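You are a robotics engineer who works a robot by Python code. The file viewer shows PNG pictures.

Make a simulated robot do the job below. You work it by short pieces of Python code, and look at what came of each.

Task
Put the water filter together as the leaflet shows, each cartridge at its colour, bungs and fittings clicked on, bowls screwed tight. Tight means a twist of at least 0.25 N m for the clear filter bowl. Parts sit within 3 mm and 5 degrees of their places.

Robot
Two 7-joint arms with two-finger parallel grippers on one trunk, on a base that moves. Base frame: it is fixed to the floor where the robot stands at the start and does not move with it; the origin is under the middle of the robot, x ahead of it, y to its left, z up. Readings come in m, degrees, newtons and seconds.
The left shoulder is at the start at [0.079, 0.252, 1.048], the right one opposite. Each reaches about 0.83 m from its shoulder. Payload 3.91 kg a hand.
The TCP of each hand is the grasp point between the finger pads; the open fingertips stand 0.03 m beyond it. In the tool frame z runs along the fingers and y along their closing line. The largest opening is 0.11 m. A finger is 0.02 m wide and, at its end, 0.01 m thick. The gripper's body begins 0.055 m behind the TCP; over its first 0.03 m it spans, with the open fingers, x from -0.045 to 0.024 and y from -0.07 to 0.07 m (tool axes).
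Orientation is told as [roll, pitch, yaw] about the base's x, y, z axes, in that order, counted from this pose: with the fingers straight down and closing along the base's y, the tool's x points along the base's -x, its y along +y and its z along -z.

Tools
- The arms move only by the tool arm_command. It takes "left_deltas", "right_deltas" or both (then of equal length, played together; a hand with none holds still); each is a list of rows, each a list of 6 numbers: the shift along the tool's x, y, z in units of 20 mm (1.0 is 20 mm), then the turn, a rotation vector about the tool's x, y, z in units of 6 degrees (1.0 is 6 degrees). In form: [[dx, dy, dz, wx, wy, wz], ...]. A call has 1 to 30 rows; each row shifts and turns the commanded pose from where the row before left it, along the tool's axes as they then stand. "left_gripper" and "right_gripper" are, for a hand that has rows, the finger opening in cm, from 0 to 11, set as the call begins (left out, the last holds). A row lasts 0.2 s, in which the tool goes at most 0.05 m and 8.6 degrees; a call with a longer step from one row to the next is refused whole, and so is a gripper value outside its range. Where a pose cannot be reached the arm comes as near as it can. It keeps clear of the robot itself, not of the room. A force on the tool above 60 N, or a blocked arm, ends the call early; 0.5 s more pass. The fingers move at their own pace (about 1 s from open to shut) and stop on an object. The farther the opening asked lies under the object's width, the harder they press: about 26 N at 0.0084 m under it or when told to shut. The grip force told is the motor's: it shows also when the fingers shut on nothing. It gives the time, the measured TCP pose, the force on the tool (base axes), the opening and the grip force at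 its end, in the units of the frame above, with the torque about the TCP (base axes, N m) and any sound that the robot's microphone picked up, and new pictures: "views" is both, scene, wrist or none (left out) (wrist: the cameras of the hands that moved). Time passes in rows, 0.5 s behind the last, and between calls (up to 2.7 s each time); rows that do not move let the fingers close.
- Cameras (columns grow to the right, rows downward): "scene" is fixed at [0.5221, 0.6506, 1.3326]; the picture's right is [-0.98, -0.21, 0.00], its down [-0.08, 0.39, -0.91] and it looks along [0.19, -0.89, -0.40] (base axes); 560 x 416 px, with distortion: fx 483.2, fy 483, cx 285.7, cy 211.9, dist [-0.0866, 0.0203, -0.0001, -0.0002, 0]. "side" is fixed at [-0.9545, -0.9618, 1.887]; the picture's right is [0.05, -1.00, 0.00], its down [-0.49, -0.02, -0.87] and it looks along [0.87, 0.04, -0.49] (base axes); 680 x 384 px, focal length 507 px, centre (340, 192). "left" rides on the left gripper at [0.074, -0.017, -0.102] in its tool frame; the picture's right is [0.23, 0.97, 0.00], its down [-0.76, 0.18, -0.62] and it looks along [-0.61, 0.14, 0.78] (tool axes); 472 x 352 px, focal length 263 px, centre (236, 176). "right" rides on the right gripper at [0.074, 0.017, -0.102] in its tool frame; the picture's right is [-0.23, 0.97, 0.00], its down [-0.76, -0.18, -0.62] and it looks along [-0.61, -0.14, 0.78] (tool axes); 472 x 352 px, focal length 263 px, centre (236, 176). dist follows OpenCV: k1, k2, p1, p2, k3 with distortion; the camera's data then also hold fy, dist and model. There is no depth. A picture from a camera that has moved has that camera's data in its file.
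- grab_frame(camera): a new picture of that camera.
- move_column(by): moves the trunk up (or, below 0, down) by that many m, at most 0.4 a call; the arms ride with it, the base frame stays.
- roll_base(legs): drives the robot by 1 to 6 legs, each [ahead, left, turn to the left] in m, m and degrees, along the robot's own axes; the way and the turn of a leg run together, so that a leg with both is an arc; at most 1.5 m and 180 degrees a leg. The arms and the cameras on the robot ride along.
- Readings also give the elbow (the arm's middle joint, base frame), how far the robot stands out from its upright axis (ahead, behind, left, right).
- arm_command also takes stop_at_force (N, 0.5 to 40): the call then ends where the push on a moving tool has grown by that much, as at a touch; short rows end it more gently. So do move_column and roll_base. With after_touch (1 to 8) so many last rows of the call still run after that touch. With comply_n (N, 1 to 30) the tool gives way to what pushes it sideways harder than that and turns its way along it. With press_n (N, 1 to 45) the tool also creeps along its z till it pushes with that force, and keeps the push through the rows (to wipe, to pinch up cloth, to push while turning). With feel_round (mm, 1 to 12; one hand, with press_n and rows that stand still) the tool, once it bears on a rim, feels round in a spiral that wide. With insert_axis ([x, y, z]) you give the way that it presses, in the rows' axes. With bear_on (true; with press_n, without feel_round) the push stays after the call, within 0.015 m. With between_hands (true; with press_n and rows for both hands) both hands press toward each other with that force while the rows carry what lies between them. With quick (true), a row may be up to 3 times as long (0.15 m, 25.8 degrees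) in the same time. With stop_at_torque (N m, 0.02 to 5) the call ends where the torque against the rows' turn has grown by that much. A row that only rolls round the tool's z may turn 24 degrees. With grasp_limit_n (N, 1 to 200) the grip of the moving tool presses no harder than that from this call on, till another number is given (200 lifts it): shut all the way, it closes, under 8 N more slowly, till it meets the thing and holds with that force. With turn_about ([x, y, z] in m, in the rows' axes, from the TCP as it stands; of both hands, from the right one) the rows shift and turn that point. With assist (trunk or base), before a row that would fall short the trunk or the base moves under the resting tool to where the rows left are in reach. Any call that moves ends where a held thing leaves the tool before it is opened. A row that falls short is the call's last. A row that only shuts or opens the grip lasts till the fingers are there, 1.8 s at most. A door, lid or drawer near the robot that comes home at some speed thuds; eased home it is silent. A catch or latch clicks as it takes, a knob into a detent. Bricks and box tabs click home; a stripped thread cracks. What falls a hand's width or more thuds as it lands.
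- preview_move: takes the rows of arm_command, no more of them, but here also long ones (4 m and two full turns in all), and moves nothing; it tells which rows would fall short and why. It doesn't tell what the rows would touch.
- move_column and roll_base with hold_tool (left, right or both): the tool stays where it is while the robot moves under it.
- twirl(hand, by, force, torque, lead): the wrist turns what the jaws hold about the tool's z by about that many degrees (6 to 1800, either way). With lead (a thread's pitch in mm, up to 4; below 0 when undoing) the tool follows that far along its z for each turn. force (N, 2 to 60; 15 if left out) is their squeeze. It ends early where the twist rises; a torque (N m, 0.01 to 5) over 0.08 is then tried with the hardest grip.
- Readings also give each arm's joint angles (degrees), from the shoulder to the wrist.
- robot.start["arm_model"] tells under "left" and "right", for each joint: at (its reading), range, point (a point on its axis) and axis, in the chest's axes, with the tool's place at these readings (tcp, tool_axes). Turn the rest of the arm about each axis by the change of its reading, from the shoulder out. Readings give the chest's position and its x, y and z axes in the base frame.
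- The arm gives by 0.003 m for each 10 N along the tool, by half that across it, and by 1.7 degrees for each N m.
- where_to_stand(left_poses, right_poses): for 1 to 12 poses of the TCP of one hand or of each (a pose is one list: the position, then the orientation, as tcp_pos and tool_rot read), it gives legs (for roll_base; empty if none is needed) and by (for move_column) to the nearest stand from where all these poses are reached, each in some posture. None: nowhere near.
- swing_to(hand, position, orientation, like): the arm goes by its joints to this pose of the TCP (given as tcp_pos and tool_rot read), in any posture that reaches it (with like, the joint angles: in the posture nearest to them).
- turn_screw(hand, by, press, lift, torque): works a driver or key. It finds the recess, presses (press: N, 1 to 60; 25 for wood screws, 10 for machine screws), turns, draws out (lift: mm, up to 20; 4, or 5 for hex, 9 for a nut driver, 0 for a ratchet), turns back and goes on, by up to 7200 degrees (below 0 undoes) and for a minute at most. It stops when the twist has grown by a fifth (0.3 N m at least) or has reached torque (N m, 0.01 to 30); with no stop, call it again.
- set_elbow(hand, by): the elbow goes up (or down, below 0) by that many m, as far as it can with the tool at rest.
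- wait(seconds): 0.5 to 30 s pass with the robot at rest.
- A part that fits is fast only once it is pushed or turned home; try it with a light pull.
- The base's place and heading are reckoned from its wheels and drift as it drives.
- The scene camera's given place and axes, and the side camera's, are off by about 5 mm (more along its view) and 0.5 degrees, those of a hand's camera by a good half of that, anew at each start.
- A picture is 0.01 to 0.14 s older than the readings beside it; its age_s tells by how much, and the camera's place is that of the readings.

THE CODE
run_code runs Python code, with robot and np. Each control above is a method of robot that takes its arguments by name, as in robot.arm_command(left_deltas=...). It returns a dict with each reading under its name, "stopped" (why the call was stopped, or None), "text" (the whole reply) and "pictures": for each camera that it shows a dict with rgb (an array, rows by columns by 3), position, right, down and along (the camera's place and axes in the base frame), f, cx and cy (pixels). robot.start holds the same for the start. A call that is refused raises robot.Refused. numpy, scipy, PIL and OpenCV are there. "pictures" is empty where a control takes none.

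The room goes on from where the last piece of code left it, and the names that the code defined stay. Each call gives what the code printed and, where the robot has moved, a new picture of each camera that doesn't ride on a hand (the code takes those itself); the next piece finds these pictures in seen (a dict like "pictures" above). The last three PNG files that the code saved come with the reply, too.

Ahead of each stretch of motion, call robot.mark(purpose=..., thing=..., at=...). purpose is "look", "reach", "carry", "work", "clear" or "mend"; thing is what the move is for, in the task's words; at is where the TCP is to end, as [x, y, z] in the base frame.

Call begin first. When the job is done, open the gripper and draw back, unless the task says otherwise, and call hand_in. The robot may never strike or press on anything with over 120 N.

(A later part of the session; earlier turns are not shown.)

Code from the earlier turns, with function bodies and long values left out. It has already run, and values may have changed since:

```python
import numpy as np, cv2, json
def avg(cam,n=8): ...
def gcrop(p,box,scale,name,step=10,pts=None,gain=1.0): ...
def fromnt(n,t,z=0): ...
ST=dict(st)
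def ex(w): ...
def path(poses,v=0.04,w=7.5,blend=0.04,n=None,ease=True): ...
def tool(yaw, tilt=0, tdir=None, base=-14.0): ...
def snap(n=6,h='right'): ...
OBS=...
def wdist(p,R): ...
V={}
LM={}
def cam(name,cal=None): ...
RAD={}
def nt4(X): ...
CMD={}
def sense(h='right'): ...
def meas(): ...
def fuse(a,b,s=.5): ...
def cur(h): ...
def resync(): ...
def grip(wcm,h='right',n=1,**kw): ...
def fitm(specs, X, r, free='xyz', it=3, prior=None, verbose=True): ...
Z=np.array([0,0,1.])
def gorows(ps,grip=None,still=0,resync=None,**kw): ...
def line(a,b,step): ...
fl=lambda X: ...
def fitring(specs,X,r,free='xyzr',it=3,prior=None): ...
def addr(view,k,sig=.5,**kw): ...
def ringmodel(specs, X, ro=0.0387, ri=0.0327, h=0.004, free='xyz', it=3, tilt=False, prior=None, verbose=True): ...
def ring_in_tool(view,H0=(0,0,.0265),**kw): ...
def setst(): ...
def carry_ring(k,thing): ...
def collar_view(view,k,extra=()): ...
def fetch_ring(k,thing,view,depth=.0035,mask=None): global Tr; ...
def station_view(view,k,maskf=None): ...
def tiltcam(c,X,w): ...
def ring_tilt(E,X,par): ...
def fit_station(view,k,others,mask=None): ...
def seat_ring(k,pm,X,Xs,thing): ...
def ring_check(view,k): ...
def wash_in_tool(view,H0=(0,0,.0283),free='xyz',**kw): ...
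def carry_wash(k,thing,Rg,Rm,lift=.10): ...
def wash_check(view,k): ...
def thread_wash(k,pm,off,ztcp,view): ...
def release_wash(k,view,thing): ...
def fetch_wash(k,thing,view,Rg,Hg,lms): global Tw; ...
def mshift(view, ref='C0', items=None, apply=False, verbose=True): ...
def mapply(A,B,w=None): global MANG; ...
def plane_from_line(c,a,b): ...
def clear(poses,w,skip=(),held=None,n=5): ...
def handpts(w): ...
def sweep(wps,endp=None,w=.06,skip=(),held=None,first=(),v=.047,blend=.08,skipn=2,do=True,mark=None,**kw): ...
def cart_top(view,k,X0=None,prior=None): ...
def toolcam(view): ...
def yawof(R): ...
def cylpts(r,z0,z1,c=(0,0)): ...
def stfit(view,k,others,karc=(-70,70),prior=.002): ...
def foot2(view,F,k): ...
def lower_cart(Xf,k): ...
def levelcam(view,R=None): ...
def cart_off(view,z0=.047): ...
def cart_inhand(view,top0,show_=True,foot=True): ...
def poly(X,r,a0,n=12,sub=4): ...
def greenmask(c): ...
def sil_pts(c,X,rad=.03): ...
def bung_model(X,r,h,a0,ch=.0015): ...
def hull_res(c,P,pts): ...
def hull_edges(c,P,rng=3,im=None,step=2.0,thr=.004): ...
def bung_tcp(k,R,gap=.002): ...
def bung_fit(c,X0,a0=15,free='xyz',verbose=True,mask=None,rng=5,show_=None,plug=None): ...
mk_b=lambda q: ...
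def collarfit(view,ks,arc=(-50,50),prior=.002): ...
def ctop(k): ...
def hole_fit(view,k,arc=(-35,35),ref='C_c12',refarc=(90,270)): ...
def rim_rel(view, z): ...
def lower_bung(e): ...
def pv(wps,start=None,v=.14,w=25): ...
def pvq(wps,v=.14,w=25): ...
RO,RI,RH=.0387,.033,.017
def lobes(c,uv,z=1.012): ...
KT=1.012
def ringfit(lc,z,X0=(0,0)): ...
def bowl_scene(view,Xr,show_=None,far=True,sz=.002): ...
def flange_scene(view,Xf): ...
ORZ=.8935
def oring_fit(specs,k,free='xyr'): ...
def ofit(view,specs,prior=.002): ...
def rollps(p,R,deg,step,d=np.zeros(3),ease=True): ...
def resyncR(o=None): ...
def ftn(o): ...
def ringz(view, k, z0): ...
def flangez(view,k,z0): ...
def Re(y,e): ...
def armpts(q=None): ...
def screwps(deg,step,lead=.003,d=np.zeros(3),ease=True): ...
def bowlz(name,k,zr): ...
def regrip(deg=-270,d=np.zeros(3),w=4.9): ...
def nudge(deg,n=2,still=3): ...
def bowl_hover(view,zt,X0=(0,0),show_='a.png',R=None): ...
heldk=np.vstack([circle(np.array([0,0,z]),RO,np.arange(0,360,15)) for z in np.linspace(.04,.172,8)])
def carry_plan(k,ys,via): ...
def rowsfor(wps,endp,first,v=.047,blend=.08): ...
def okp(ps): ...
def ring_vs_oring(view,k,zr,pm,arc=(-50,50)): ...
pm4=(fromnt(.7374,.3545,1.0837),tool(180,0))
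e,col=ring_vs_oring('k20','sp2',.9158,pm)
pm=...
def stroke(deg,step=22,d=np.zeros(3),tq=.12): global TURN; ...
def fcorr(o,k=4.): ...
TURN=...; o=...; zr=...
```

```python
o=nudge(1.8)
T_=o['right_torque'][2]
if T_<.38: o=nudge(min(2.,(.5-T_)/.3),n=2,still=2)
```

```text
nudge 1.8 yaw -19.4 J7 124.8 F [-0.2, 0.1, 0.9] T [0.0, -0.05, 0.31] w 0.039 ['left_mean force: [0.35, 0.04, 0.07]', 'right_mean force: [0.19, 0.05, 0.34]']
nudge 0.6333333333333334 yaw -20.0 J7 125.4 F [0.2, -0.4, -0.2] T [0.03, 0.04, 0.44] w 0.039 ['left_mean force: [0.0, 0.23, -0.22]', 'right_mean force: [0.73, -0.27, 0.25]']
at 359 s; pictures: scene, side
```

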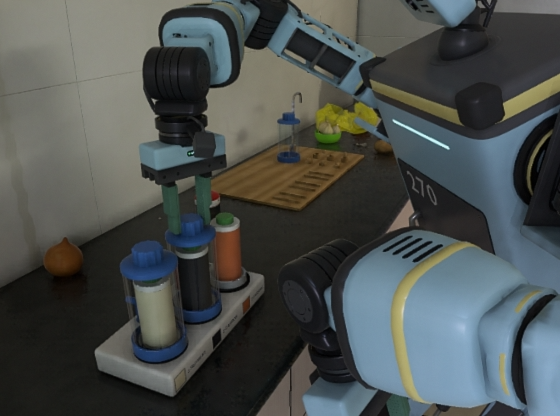

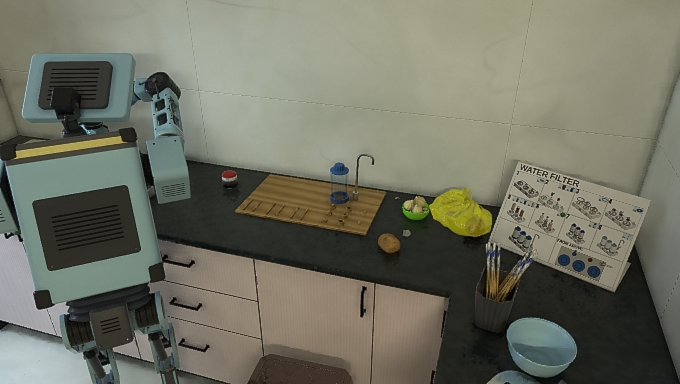

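```python
p,R=cur('right')
robot.mark(purpose='clear',thing='clear filter bowl',at=fl(p+Z*.04))
o=grip(5.0); f=resyncR(); p,R=cur('right')
OBS['k2']=(*nt4(LM['sp2'])[:2],.039,1.036); OBS['k2k']=(*nt4(LM['sp2'])[:2],.021,1.053)
Rg=tool(60,0)
LM['bowlC']=fromnt(1.0245,-.6275,KT)
tg=LM['bowlC']+Z*.0185
pre=(LM['bowlC']+Z*.042+Rg@np.array([.0014,0,0])-fromnt(.001,-.001),Rg)
first=[(p+Z*.012,R)]
wps=[(p+Z*.045,R),(fromnt(0.89,-0.08,1.11),tool(10)),(fromnt(0.99,-0.56,1.085),tool(56)),(pre[0]+Z*.012,Rg)]
print(wdist(*wps[-1]))
o=sweep(wps,pre,w=.05,first=first,blend=.05,skipn=1,v=.049,mark=('reach','clear filter bowl',tg))
if o:
    V['k26']=snap(); pm=fuse(meas(),sense())
    gcrop(cam('k26'),(0,0,472,352),2,'b.png',step=40)
    xb=bowl_hover('k26',pm[0][2],X0=(LM['bowlC']-pm[0])[:2],R=pm[1])
```

```text
right t 359.8 pos [0.7837, 0.0673, 1.0694] rot [0.2, 0.0, -34.7] F [0.2, 0.3, -0.4] T [-0.01, -0.01, 0.0] w 0.0501 gf 0.0 q [145.4, 10.5, -116.8, 87.3, 123.2, -73.9, 126.0] stopped: None
  >> right joints allow a turn about the tool's z of: [70.0, -300.0]
0.6357809088908617
clear [(('finger', 'bowlCk'), 0.0091), (('finger', 'k2k'), 0.0164), (('finger', 'tap'), 0.0248), (('finger', 'bowlC'), 0.028), (('finger', 'k2'), 0.033)]
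24 every row is in reach
right t 365.0 pos [0.8397, -0.8563, 1.0501] rot [0.2, 0.0, 46.3] F [-0.7, 0.2, -0.4] T [0.0, -0.01, 0.0] w 0.0501 gf 0.0 q [87.0, 98.2, -50.9, 30.2, 81.0, -99.7, -87.0] stopped: None
  >> right joints allow a turn about the tool's z of: [260.0, -80.0]
  rows 24 read-cmd [-0.9  0.4 -3.7] [0.17 0.19 0.31] nt [ 1.0219 -0.6273  1.0503]
bowl at [2.7 1.8 0.4] 21 19 26 0.17
at 365 s; pictures: scene, side, b.png, a.png
```

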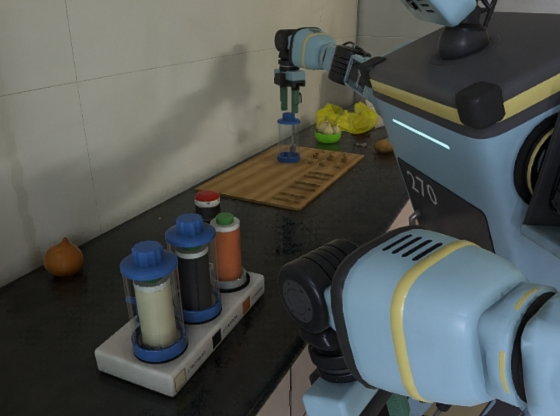

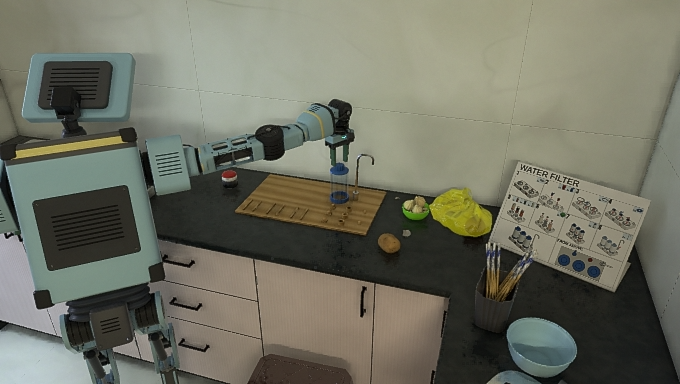

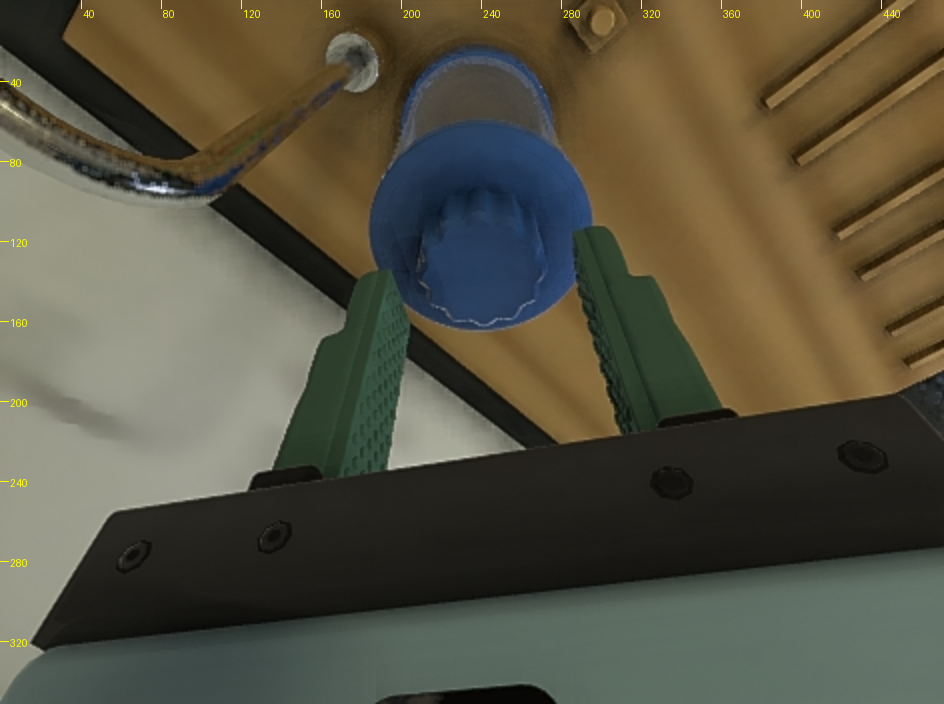

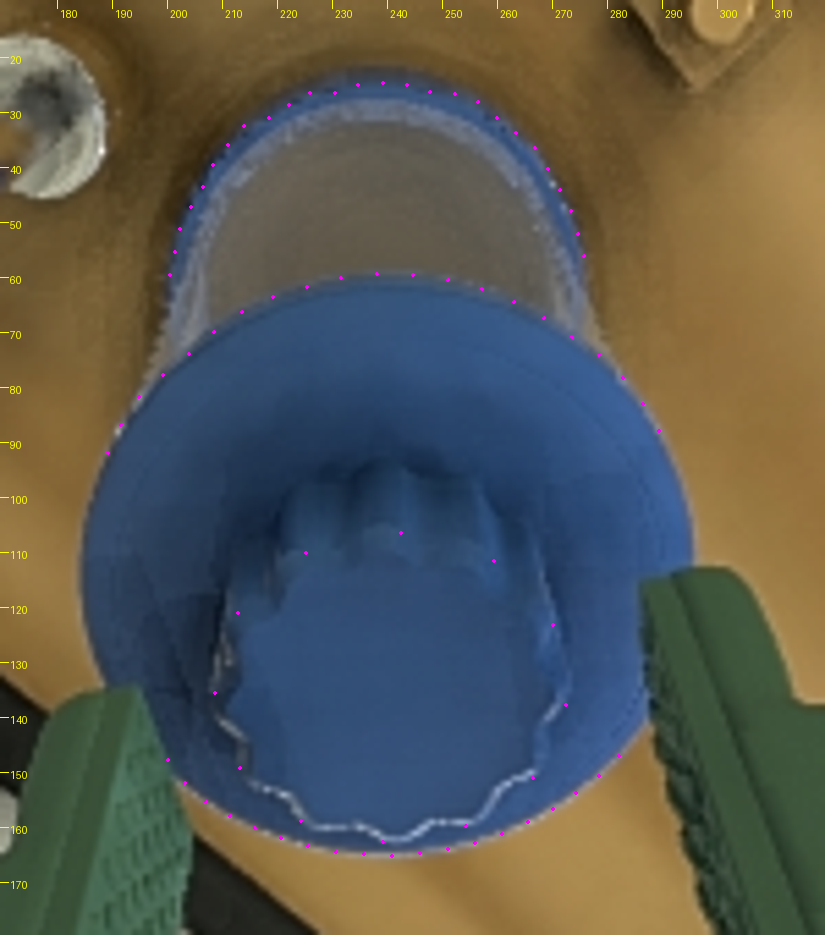

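```python
p,R=cur('right')
d=np.r_[xb[:2],0]-R@np.array([-.0012,-.0002,0]); d[2]=1.030-pm[0][2]+xb[2]; print((nt4(d)*1000).round(1))
a=(p+d*[1,1,.3],R)
ps=[a]+line(a,(p+d,R),.007)
ok,t=okp(ps); print(t)
if ok:
    o=gorows(ps); o=grip(0); f=fuse(meas(),sense()); CMD['right']=(f[0],tool(yawof(f[1]),0))
    V['k27']=snap()
    xb=bowl_hover('k27',f[0][2],X0=(Rg@np.array([-.001,0,0]))[:2],R=f[1]); print('tool',(Rg.T@np.r_[xb[:2],0]*1000).round(1))
    for k in('bowlC','bowlCk'): OBS.pop(k,None)
    VI={'a':[(1.0,-0.585,1.06,.03),(0.97,-0.28,1.10,.36),(0.92,0.03,1.15,.7),(0.825,0.14,1.204,.93)],
        'b':[(1.0,-0.585,1.06,.03),(1.0,-0.28,1.10,.36),(0.96,0.06,1.15,.7),(0.85,0.15,1.204,.93)],
        'c':[(1.0,-0.585,1.06,.03),(0.94,-0.28,1.09,.36),(0.87,-0.02,1.12,.7),(0.81,0.11,1.204,.93)]}
    for nm,vi in VI.items():
        for ys in(200,230,255):
            wps,endp,first=carry_plan('sp3',ys,vi); wps[-1]=(endp[0]+fromnt(.011,-.003,.001),endp[1])
            ps=rowsfor(wps,endp,first,blend=.07); ok,t=okp(ps)
            ps2=path([cur('right')]+wps+[endp],v=.07,w=12,ease=False)+path([endp,(endp[0]-Z*.125,endp[1])],v=.02,w=8)
            print(nm,ys,len(ps),ok,'' if ok else t[28:130],okp(ps2)[0])
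```

```text
[  1.9   0.9 -19.9]
every row is in reach
right t 366.1 pos [0.8428, -0.8546, 1.0299] rot [0.2, 0.0, 46.2] F [-0.5, 0.2, -0.5] T [-0.01, 0.04, -0.01] w 0.0501 gf 0.1 q [89.2, 99.1, -61.1, 32.1, 88.1, -95.9, -85.5] stopped: None
  >> right joints allow a turn about the tool's z of: [250.0, -80.0]
  rows 3 read-cmd [-0.3  1.7 -3.6] [0.14 0.2  0.21] nt [ 1.0244 -0.6251  1.0305]
right t 366.6 pos [0.8424, -0.8551, 1.0299] rot [0.2, 0.1, 45.7] F [-0.3, 0.4, 0.3] T [0.02, 0.02, 0.01] w 0.0389 gf 25.7 q [89.2, 99.1, -61.0, 32.0, 88.1, -95.9, -85.2] stopped: None
  >> right joints allow a turn about the tool's z of: [250.0, -80.0]
bowl at [0.5 0.3 1.3] 21 14 26 0.2
tool [-0.5 -0.2  0. ]
a 200 25 True  True
a 230 28 True  True
a 255 31 True  True
b 200 25 True  True
b 230 28 True  True
b 255 31 True  True
c 200 24 True  True
c 230 28 True  True
c 255 31 True  True
at 367 s; pictures: scene, side, a.png
```

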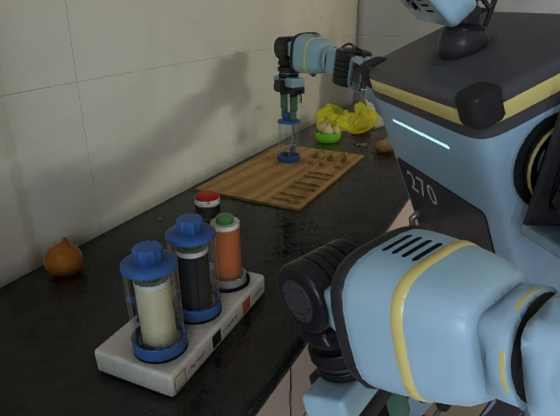

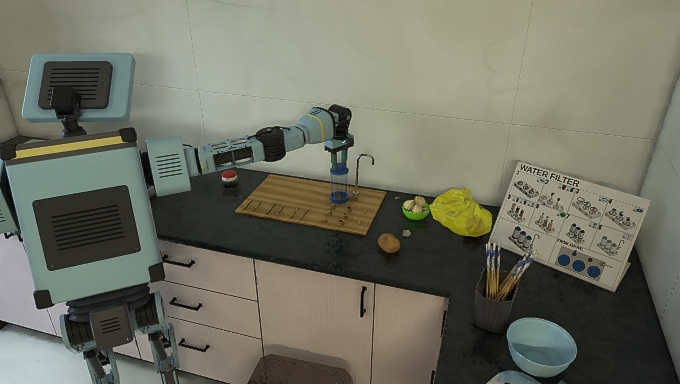

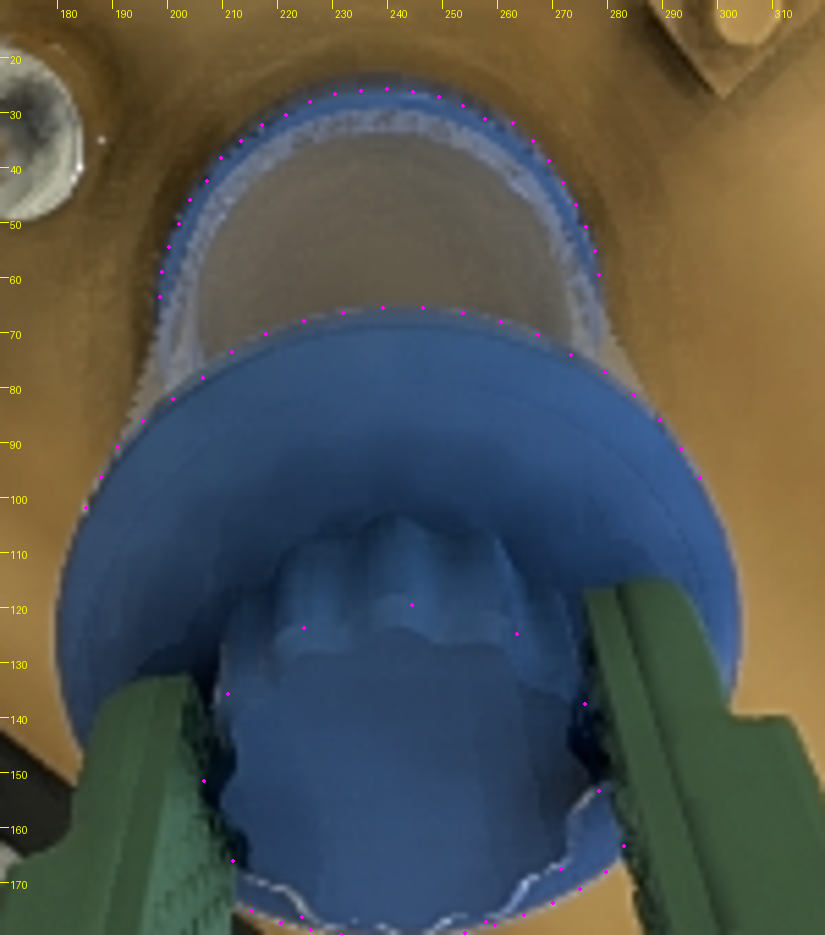

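```python
Hr=np.array([0,0,.1725])
wps,endp,first=carry_plan('sp3',242,VI['a']); wps[-1]=(endp[0]+fromnt(.011,-.003,.001),endp[1])
o=sweep(wps,endp,w=.039,held=heldk,first=first,blend=.07,v=.047,mark=('carry','clear filter bowl',np.r_[endp[0][:2],1.078]))
if o:
    V['k28']=snap(); V['C_k28']=avg('scene',10); pm=fuse(meas(),sense())
    gcrop(cam('k28'),(0,0,472,352),2,'a.png',step=40)
    Xr=bowl_scene('C_k28',pm[0]+pm[1]@Hr,'b.png'); print((nt4(Xr-LM['sp3'])*1000).round(1),'reading-sp3',(nt4(pm[0]-LM['sp3'])*1000).round(1))
```

```text
clear [(('held', 'c3b'), 0.0119), (('held', 'k2'), 0.0199), (('held', 'c3'), 0.0222), (('held', 'board'), 0.0227), (('held', 'jar'), 0.0361)]
29 every row is in reach
right t 372.9 pos [0.7632, -0.0297, 1.2017] rot [0.1, 0.3, -131.8] F [-0.6, 0.2, -1.3] T [-0.01, -0.05, -0.01] w 0.0389 gf 26.2 q [141.2, 28.1, -85.7, 98.1, 116.6, -102.6, -127.5] stopped: None
  >> right joints allow a turn about the tool's z of: [310.0, -50.0]
  rows 29 read-cmd [-3.3 -2.   2.7] [ 0.22 -0.23  0.2 ] nt [0.7482 0.1557 1.2017]
scene ring [0.7541 0.1538 1.0275] 29 29 0.28
[  1.1  -4.  112.6] reading-sp3 [ -4.8  -2.  286.8]
at 373 s; pictures: scene, side, a.png, b.png
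```

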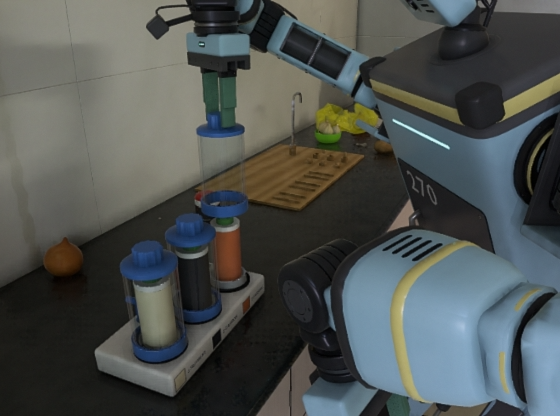

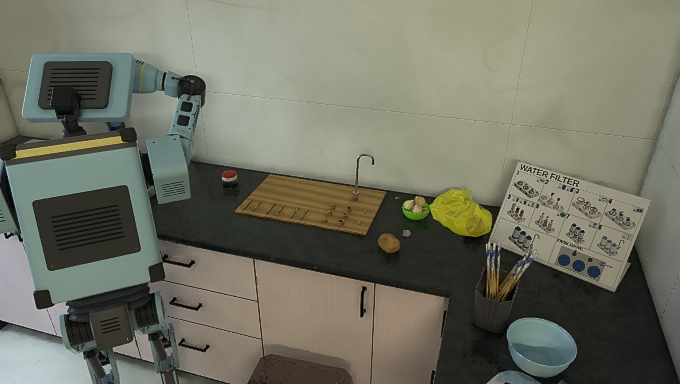

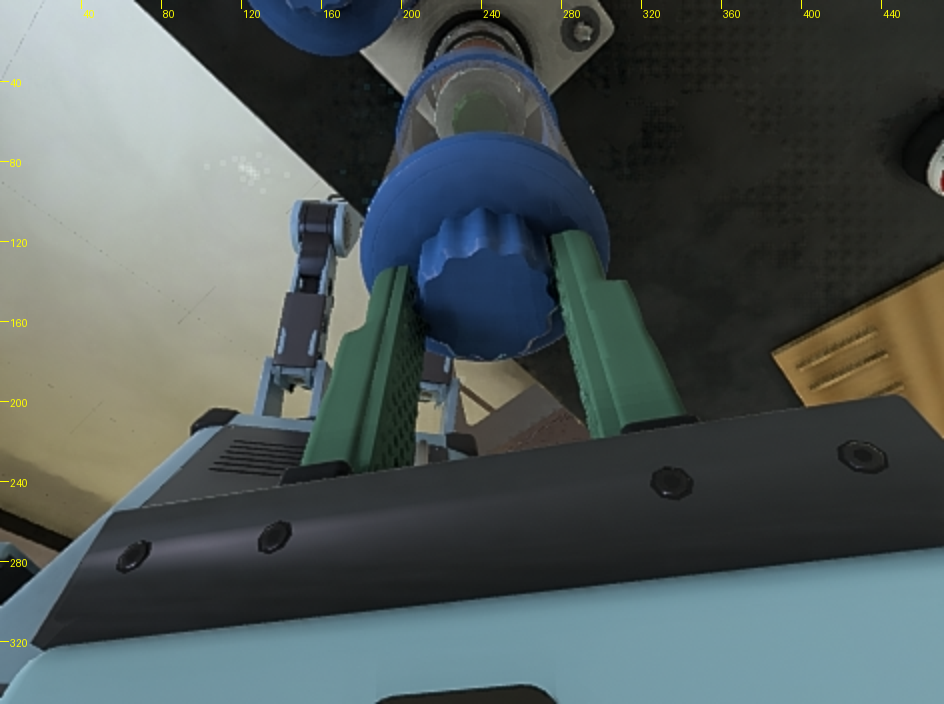

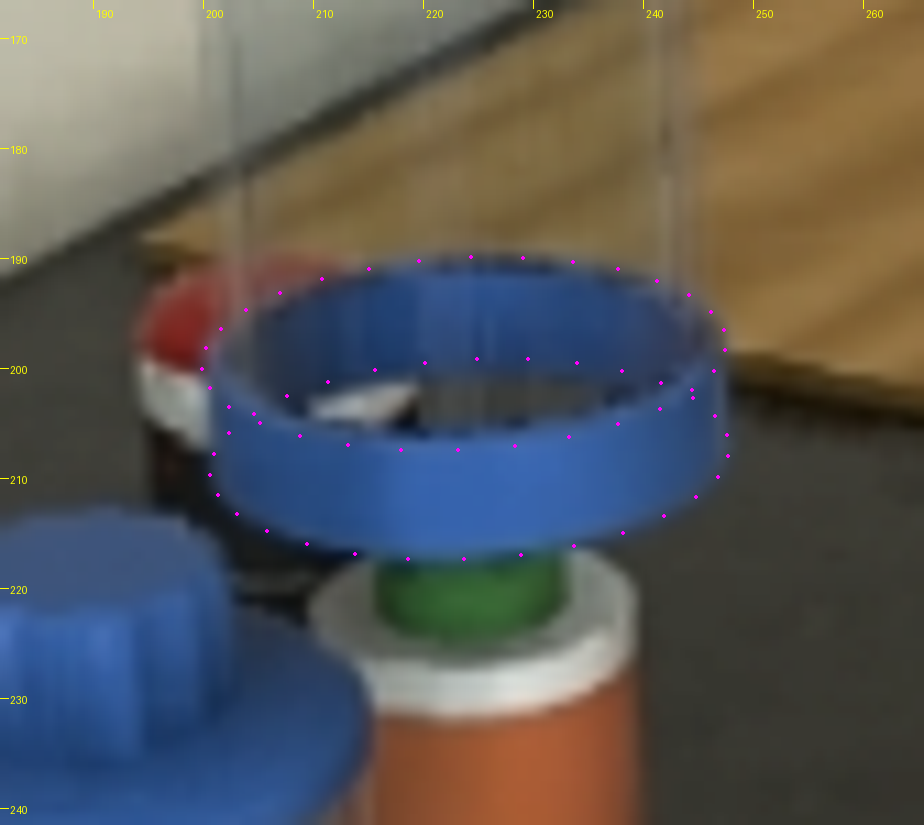

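```python
p,R=cur('right'); R2=tool(255,0)
e=fromnt(-.0022,-.002)
a=(p-e-Z*.004,R); tgt=(p-e-Z*.1135,R2)
ps=[a]+path([a,(tgt[0]+Z*.008,R2)],v=.022)+line((tgt[0]+Z*.008,R2),tgt,.004)
ok,t=okp(ps); print(t)
if ok:
    o=gorows(ps); pm=fuse(meas(),sense())
    V['k29']=snap(); V['C_k29']=avg('scene',10)
    gcrop(cam('k29'),(140,0,380,130),5,'a.png',step=20,gain=1.4)
    Xr=bowl_scene('C_k29',pm[0]+pm[1]@Hr,'b.png',far=False); print((nt4(Xr-LM['sp3'])*1000).round(1))
    e,col=ring_vs_oring('k29','sp3',pm[0][2]-.1715,pm)
```

```text
every row is in reach
right t 375.1 pos [0.767, -0.0282, 1.0879] rot [-0.4, 0.1, -118.7] F [-0.1, 0.3, -2.1] T [-0.02, 0.01, -0.01] w 0.0389 gf 26.1 q [130.7, 31.0, -90.1, 107.9, 106.3, -93.3, -137.1] stopped: None
  >> right joints allow a turn about the tool's z of: [330.0, -30.0]
  rows 9 read-cmd [-2.2 -2.7  2.6] [0.32 0.17 0.28] nt [0.7515 0.1571 1.0881]
Traceback (most recent call last):
  File "code175", line 11, in <module>
    Xr=bowl_scene('C_k29',pm[0]+pm[1]@Hr,'b.png',far=False); print((nt4(Xr-LM['sp3'])*1000).round(1))
  File "code144", line 8, in bowl_scene
    o=least_squares(lambda x:np.r_[circ_res(c,x,RO,e1),circ_res(c,x+Z*RH,RO,e2),(x[2]-z0)/sz*3],X,x_scale=.001,loss='soft_l1',f_scale=.4); X=o.x
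  File "code144", line 8, in <lambda>
    o=least_squares(lambda x:np.r_[circ_res(c,x,RO,e1),circ_res(c,x+Z*RH,RO,e2),(x[2]-z0)/sz*3],X,x_scale=.001,loss='soft_l1',f_scale=.4); X=o.x
                                                       ~~~~~~~~^^^^^^^^^^^^^^^^
  File "code29", line 47, in circ_res
    x=(pts[:,0]-c['cx'])/c['f']; y=(pts[:,1]-c['cy'])/c.get('fy',c['f'])
       ~~~^^^^^
IndexError: too many indices for array: array is 1-dimensional, but 2 were indexed
at 375 s; pictures: scene, side, a.png
```

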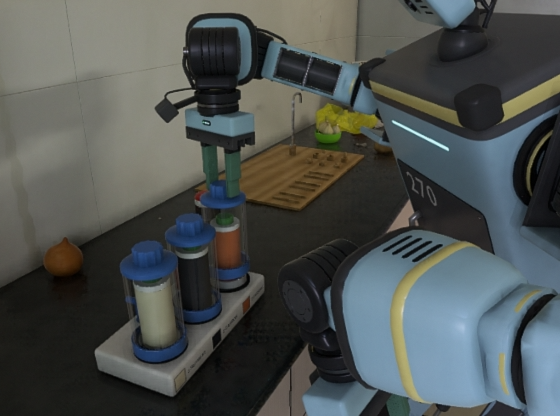

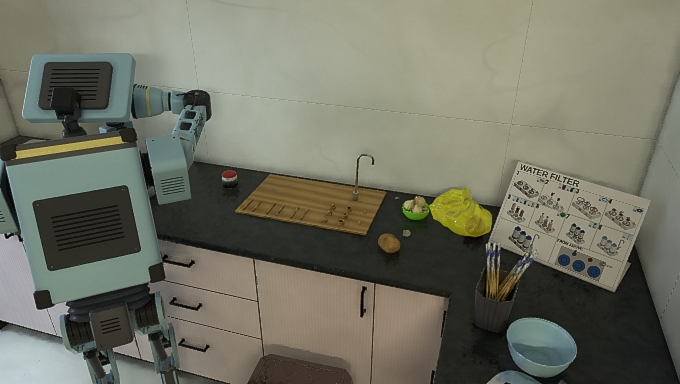

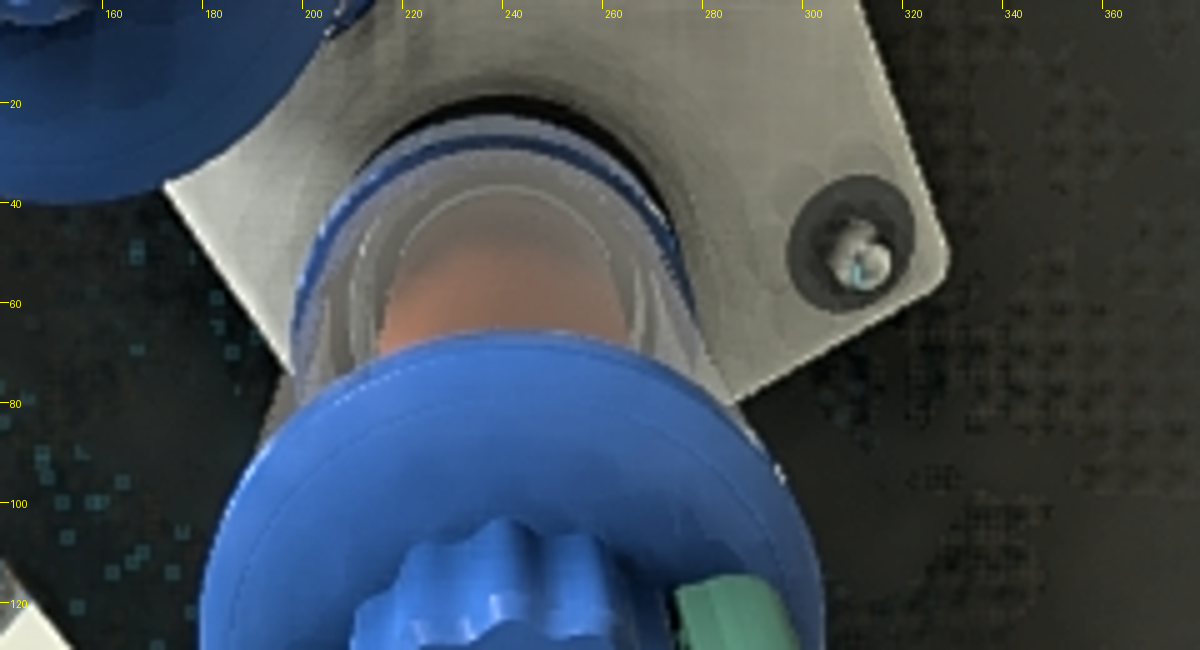

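```python
e,col=ring_vs_oring('k29','sp3',pm[0][2]-.1715,pm)
e=e-fromnt(.0002,-.0006)   # what the same measure read on the seated second bowl
print((nt4(e)*1000).round(1))
if np.linalg.norm(e)<.0025:
    p,R=cur('right'); z0=pm[0][2]
    a=(p-e*.8-Z*.003,R); b=(a[0]-Z*.015,R)
    o=gorows([a]+line(a,b,.003),stop_at_force=4); ftn(o)
    pm=resyncR(); print('went',(z0-pm[0][2])*1000)
    V['k30']=snap(); V['C_k30']=avg('scene',10)
    ring_vs_oring('k30','sp3',.9056,pm)
    gcrop(cam('k30'),(140,0,380,130),5,'a.png',step=20,gain=1.4)
    gcrop(cam('C_k30'),(180,180,270,310),7,'b.png',gain=1.4)
    print(flangez('C_k30','sp3',1.0325))
```

```text
collar from tcp [  -0.9   -0.5 -194.6] ring [  -2.6    0.6 -171.5] ring-collar [-1.8  1.1  0. ] 26 26 | collar in tool [ -1.4   0.3 194.6]
[-2.   1.7  0. ]
at 375 s; pictures: none, as the robot has not moved
```

```python
e=fromnt(-.0019,.0014)
p,R=cur('right'); z0=pm[0][2]
w=np.cross(-Z*.172,-e*.7)/.172**2; print(np.degrees(w).round(2), nt4(np.cross(w,-Z*.172))*1000)
Rc=ex(w)@R
a=(p-e*.3-Z*.002,Rc); b=(a[0]-Z*.003,Rc)
o=gorows([a,b]); pm=fuse(meas(),sense()); V['k29b']=snap()
e,col=ring_vs_oring('k29b','sp3',pm[0][2]-.1715,pm); e=e-fromnt(.0001,-.0003)
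if np.linalg.norm(e)<.0016:
    p,R=cur('right')
    a=(p-e*.6-Z*.001,R); b=(a[0]-Z*.012,R)
    o=gorows([a]+line(a,b,.003),stop_at_force=4); ftn(o)
    pm=fuse(meas(),sense()); CMD['right']=(pm[0],Rc); print('went',(z0-pm[0][2])*1000)
    V['k30']=snap(); V['C_k30']=avg('scene',10)
    ring_vs_oring('k30','sp3',.9056,pm)
    gcrop(cam('k30'),(140,0,380,130),5,'a.png',step=20,gain=1.4)
    gcrop(cam('C_k30'),(180,180,270,310),7,'b.png',gain=1.4)
    print(flangez('C_k30','sp3',1.0325))
```

```text
[-0.42 -0.35  0.  ] [ 1.3 -1.   0. ]
right t 376.0 pos [0.7684, -0.0285, 1.0836] rot [0.5, 0.1, -118.8] F [0.7, 0.5, -2.0] T [0.0, -0.01, -0.05] w 0.0389 gf 25.9 q [130.5, 30.9, -90.5, 108.2, 105.5, -93.3, -136.8] stopped: None
  >> right joints allow a turn about the tool's z of: [330.0, -30.0]
  rows 2 read-cmd [-1.3 -1.8  3.8] [ 0.31 -0.13  0.21] nt [0.753  0.1575 1.0843]
collar from tcp [  -0.9   -0.6 -190.8] ring [-6.000e-01 -1.000e-01 -1.715e+02] ring-collar [0.3 0.4 0. ] 25 25 | collar in tool [ -1.2  -2.3 190.8]
right t 377.4 pos [0.7665, -0.0285, 1.0771] rot [0.5, 0.0, -118.7] F [-0.9, 0.5, -3.1] T [-0.03, 0.05, -0.03] w 0.0389 gf 25.9 q [129.6, 31.0, -90.7, 108.7, 104.7, -92.8, -136.5] stopped: stopped in row 5 (right hand): the force on the tool changed by as much as was asked; the commanded pose now lies on the row's line, as far along as the tool got
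  >> right joints allow a turn about the tool's z of: [330.0, -30.0]
  >> stopped in row 5 (right hand): the force on the tool changed by as much as was asked; the commanded pose now lies on the row's line, as far along as the tool got
  rows 5 read-cmd [-3.4 -1.9  9. ] [ 0.18 -0.08  0.28] nt [0.7508 0.1569 1.0765]
  F nt [-1.   0.3 -3.1] T nt [-0.04  0.04 -0.03]
went 11.601222760570407
collar from tcp [   0.    -0.5 -183. ] ring [  -0.4   -0.7 -170.9] ring-collar [-0.4 -0.2  0. ] 26 26 | collar in tool [ -0.5  -1.4 183. ]
1.0327
at 377 s; pictures: scene, side, a.png, b.png
```

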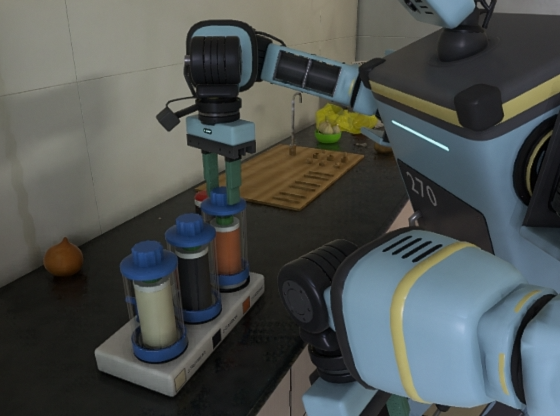

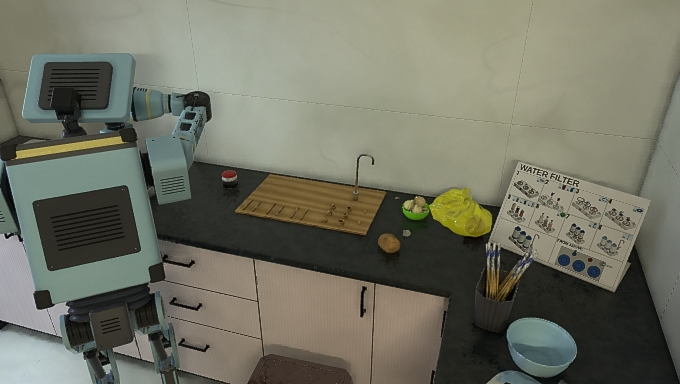

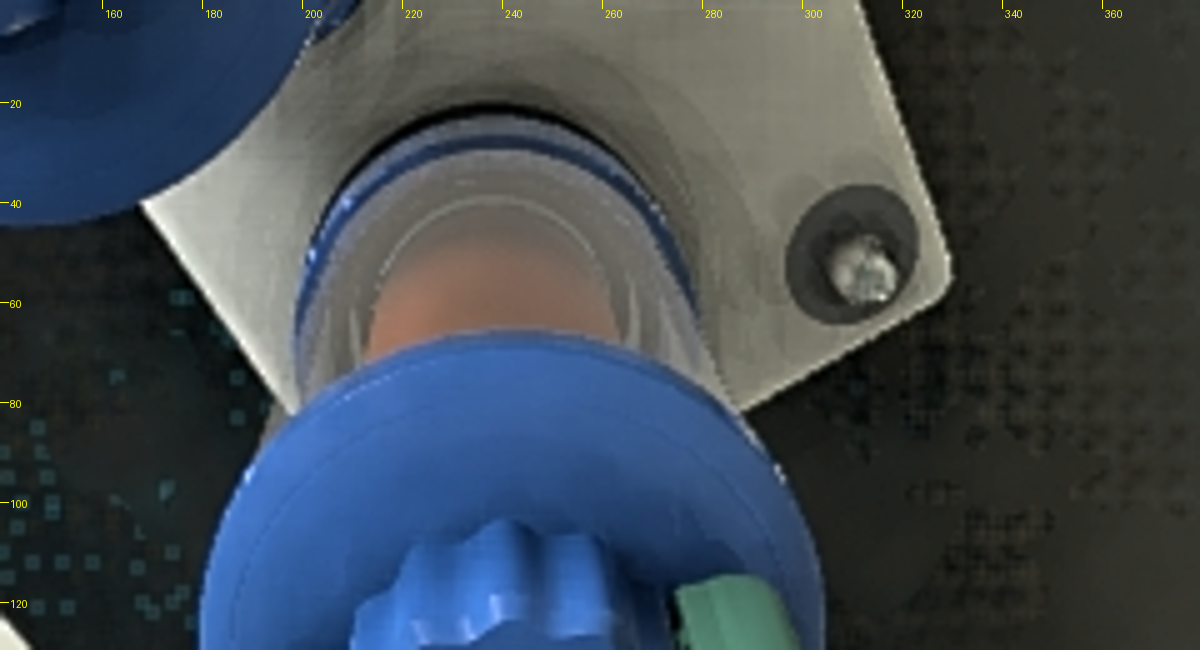

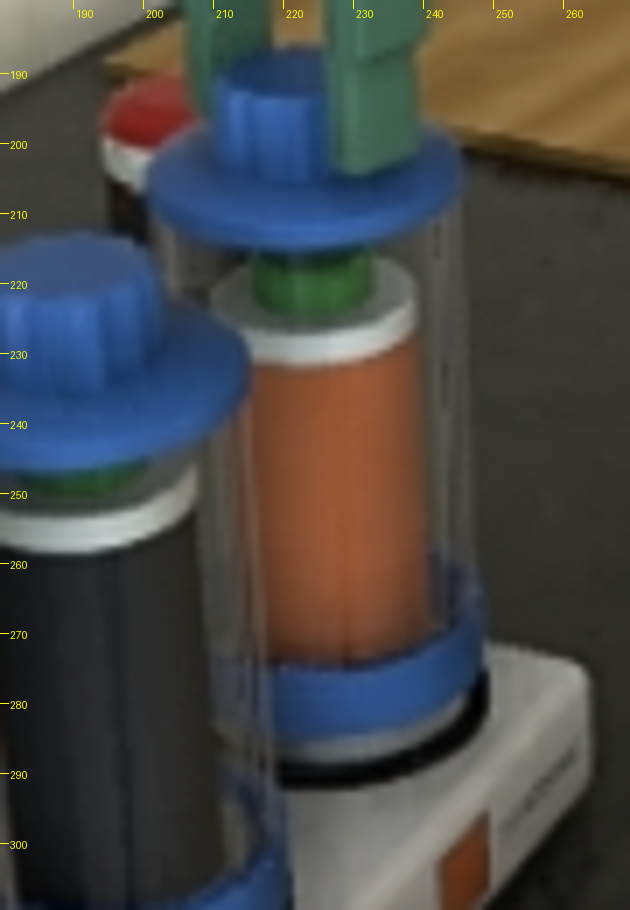

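```python
robot.mark(purpose='work',thing='clear filter bowl',at=fl(np.r_[LM['sp3'][:2],1.068]))
def bowlz(name,k,zr):
    V['C_'+name]=avg('scene',10); r=(zr,flangez('C_'+name,k,zr+.127)); print('  flange z',r[1]); return r
p,R=cur('right'); Rl=ex(-w*.7)@R
TURN=0; y0=yawof(pm[1])
first=[(p+fromnt(-.0002,0,-.0005),Rl)]
CM0=cur('right'); CMD['right']=first[0]; ps=first+screwps(280,22); CMD['right']=CM0
ok,t=okp(ps); print(t)
if ok:
    o=gorows(ps,stop_at_torque=.15); ftn(o); f=resyncR(); TURN=(y0-yawof(f[1])+20)%360-20; print('TURN',TURN,'elbow',nt4(np.array(ST['right_elbow'])))
    zr=bowlz('k31','sp3',.9034)
    if not o['stopped'] and zr[1]<1.0312 and np.linalg.norm(o['right_contact_force'][:2])<8:
        f=regrip(-270,Z*.0015+fcorr(o)*.5)
        o=stroke(270); zr=bowlz('k32','sp3',.901)
        gcrop(cam('C_k32'),(110,160,290,380),4.5,'b.png',step=20,gain=1.3)
```

```text
every row is in reach
right t 378.3 pos [0.7665, -0.0285, 1.0771] rot [0.3, 0.2, -119.3] F [-0.1, -0.2, -3.3] T [0.06, 0.04, -0.01] w 0.0389 gf 26.0 q [129.3, 31.1, -90.3, 108.8, 104.4, -93.1, -135.7] stopped: stopped in row 3 (right hand): the torque grew by the amount asked; the commanded pose is now the measured one
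  >> right joints allow a turn about the tool's z of: [330.0, -30.0]
  >> stopped in row 3 (right hand): the torque grew by the amount asked; the commanded pose is now the measured one
  rows 15 read-cmd [0.3 0.7 3.3] [  0.48  -0.37 -80.34] nt [0.751  0.1577 1.077 ]
  F nt [-0.  -0.2 -3.3] T nt [ 0.05  0.05 -0.01]
TURN 0.6206548954071849 elbow [ 0.8727 -0.1238  1.2432]
  flange z 1.0327
at 378 s; pictures: scene, side
```

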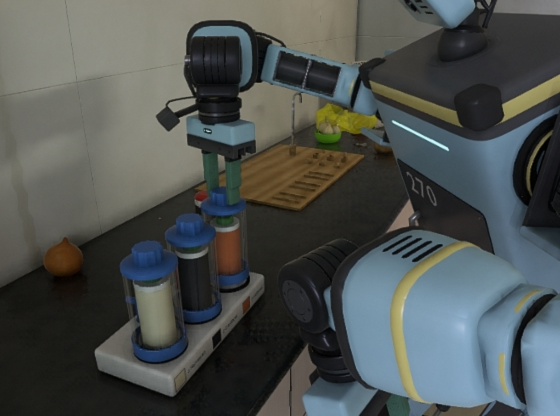

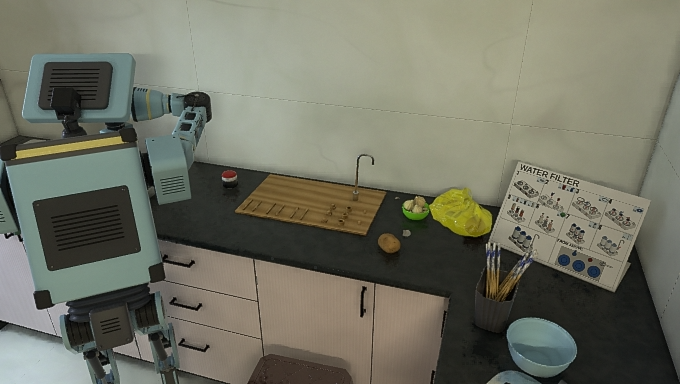

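```python
o=stroke(50,step=7,tq=.15,d=-Z*.0005)
zr=bowlz('k31','sp3',.9052)
```

```text
right t 380.3 pos [0.7663, -0.0282, 1.0767] rot [0.4, 0.2, -169.2] F [-0.7, 3.7, 0.0] T [-0.31, -0.04, 0.06] w 0.0389 gf 26.0 q [132.3, 30.8, -94.3, 108.6, 106.4, -90.3, -86.8] stopped: None
  >> right joints allow a turn about the tool's z of: [280.0, -80.0]
  rows 9 read-cmd [-0.2  0.1  0.8] [-0.37 -0.3   0.14] nt [0.7508 0.1578 1.0769]
  F nt [-1.6  3.4  0. ] T nt [-0.29 -0.11  0.06]
  TURN 50.5 dz -0.1 elbow [ 0.8696 -0.1239  1.2608]
  flange z 1.0323
at 380 s; pictures: scene, side
```

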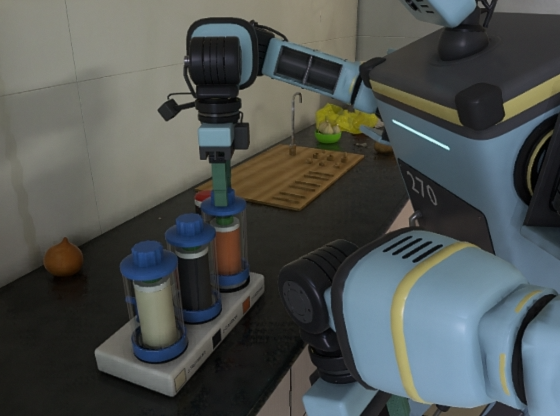

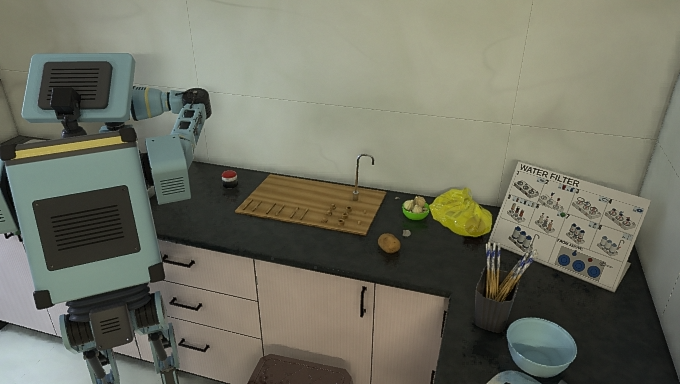

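```python
p,R=cur('right'); wl=np.radians([-.45,.35,0.])
base=screwps(228,20); n_=len(base)
ps=[(q,ex(wl*min(1,(i+1)/4))@Rq) for i,(q,Rq) in enumerate(base)]
y0=yawof(R)
try:
    o=gorows(ps,stop_at_torque=.15)
except robot.Refused as ex_:
    print('refused',ex_); o=None
if o:
    ftn(o); f=resyncR(); TURN+=(y0-yawof(f[1])+20)%360-20; print('TURN',TURN,'elbow',nt4(np.array(ST['right_elbow'])))
    zr=bowlz('k31','sp3',.9034)
    if not o['stopped'] and zr[1]<1.0312 and np.linalg.norm(o['right_contact_force'][:2])<8:
        f=regrip(-270,Z*.0015+fcorr(o)*.5)
        o=stroke(270); zr=bowlz('k32','sp3',.901)
        gcrop(cam('C_k32'),(110,160,290,380),4.5,'b.png',step=20,gain=1.3)
```

```text
right t 383.2 pos [0.7677, -0.0278, 1.0733] rot [0.3, -0.2, -37.5] F [2.4, -1.0, 2.5] T [0.25, 0.04, 0.07] w 0.0389 gf 25.9 q [151.1, 26.0, -118.0, 108.8, 119.5, -72.0, 134.0] stopped: None
  >> right joints allow a turn about the tool's z of: [50.0, -310.0]
  rows 13 read-cmd [ 1.2  0.1 -1. ] [ 0.59 -0.64 -0.27] nt [0.752  0.1579 1.074 ]
  F nt [ 2.6 -0.4  2.5] T nt [0.23 0.1  0.07]
TURN 278.75512810616823 elbow [ 0.8323 -0.1291  1.3412]
  flange z 1.0303
right t 384.1 pos [0.7678, -0.0279, 1.0734] rot [0.2, 0.0, -37.7] F [-0.3, 0.1, 0.6] T [0.0, 0.0, 0.0] w 0.0487 gf 0.0 q [151.1, 26.0, -118.0, 108.8, 119.5, -72.1, 134.1] stopped: None
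  >> right joints allow a turn about the tool's z of: [50.0, -310.0]
right t 387.2 pos [0.767, -0.0304, 1.0744] rot [0.3, -0.6, -127.1] F [-0.2, 0.0, -0.5] T [-0.03, -0.02, 0.01] w 0.0487 gf 0.1 q [127.6, 30.9, -89.7, 108.5, 103.8, -93.9, -128.1] stopped: None
  >> right joints allow a turn about the tool's z of: [320.0, -40.0]
  rows 13 read-cmd [ 0.  -1.3 -0.6] [-0.65  0.02  0.59] nt [0.7521 0.1567 1.0747]
  F nt [-0.2 -0.  -0.5] T nt [-0.02 -0.03  0.01]
right t 388.1 pos [0.7663, -0.0294, 1.0757] rot [0.3, -0.5, -127.3] F [-2.4, -0.4, -0.3] T [0.0, -0.02, 0.07] w 0.0389 gf 26.4 q [127.6, 30.9, -89.5, 108.4, 103.9, -94.0, -127.9] stopped: None
  >> right joints allow a turn about the tool's z of: [320.0, -40.0]
  F nt [-2.2 -1.  -0.3] T nt [ 0.   -0.02  0.07]
right t 391.3 pos [0.7685, -0.0296, 1.073] rot [0.3, -0.1, -37.2] F [2.7, 0.0, 1.8] T [0.25, 0.1, 0.06] w 0.0389 gf 26.3 q [150.3, 26.5, -117.3, 108.8, 118.7, -72.6, 134.0] stopped: None
  >> right joints allow a turn about the tool's z of: [50.0, -310.0]
  rows 14 read-cmd [ 2.1  0.2 -0.3] [ 0.14 -0.2   0.16] nt [0.7533 0.1572 1.0728]
  F nt [2.6 0.7 1.8] T nt [0.22 0.16 0.06]
  TURN 548.6 dz -2.6 elbow [ 0.8314 -0.1314  1.3399]
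  flange z 1.0281
at 391 s; pictures: scene, side, b.png
```

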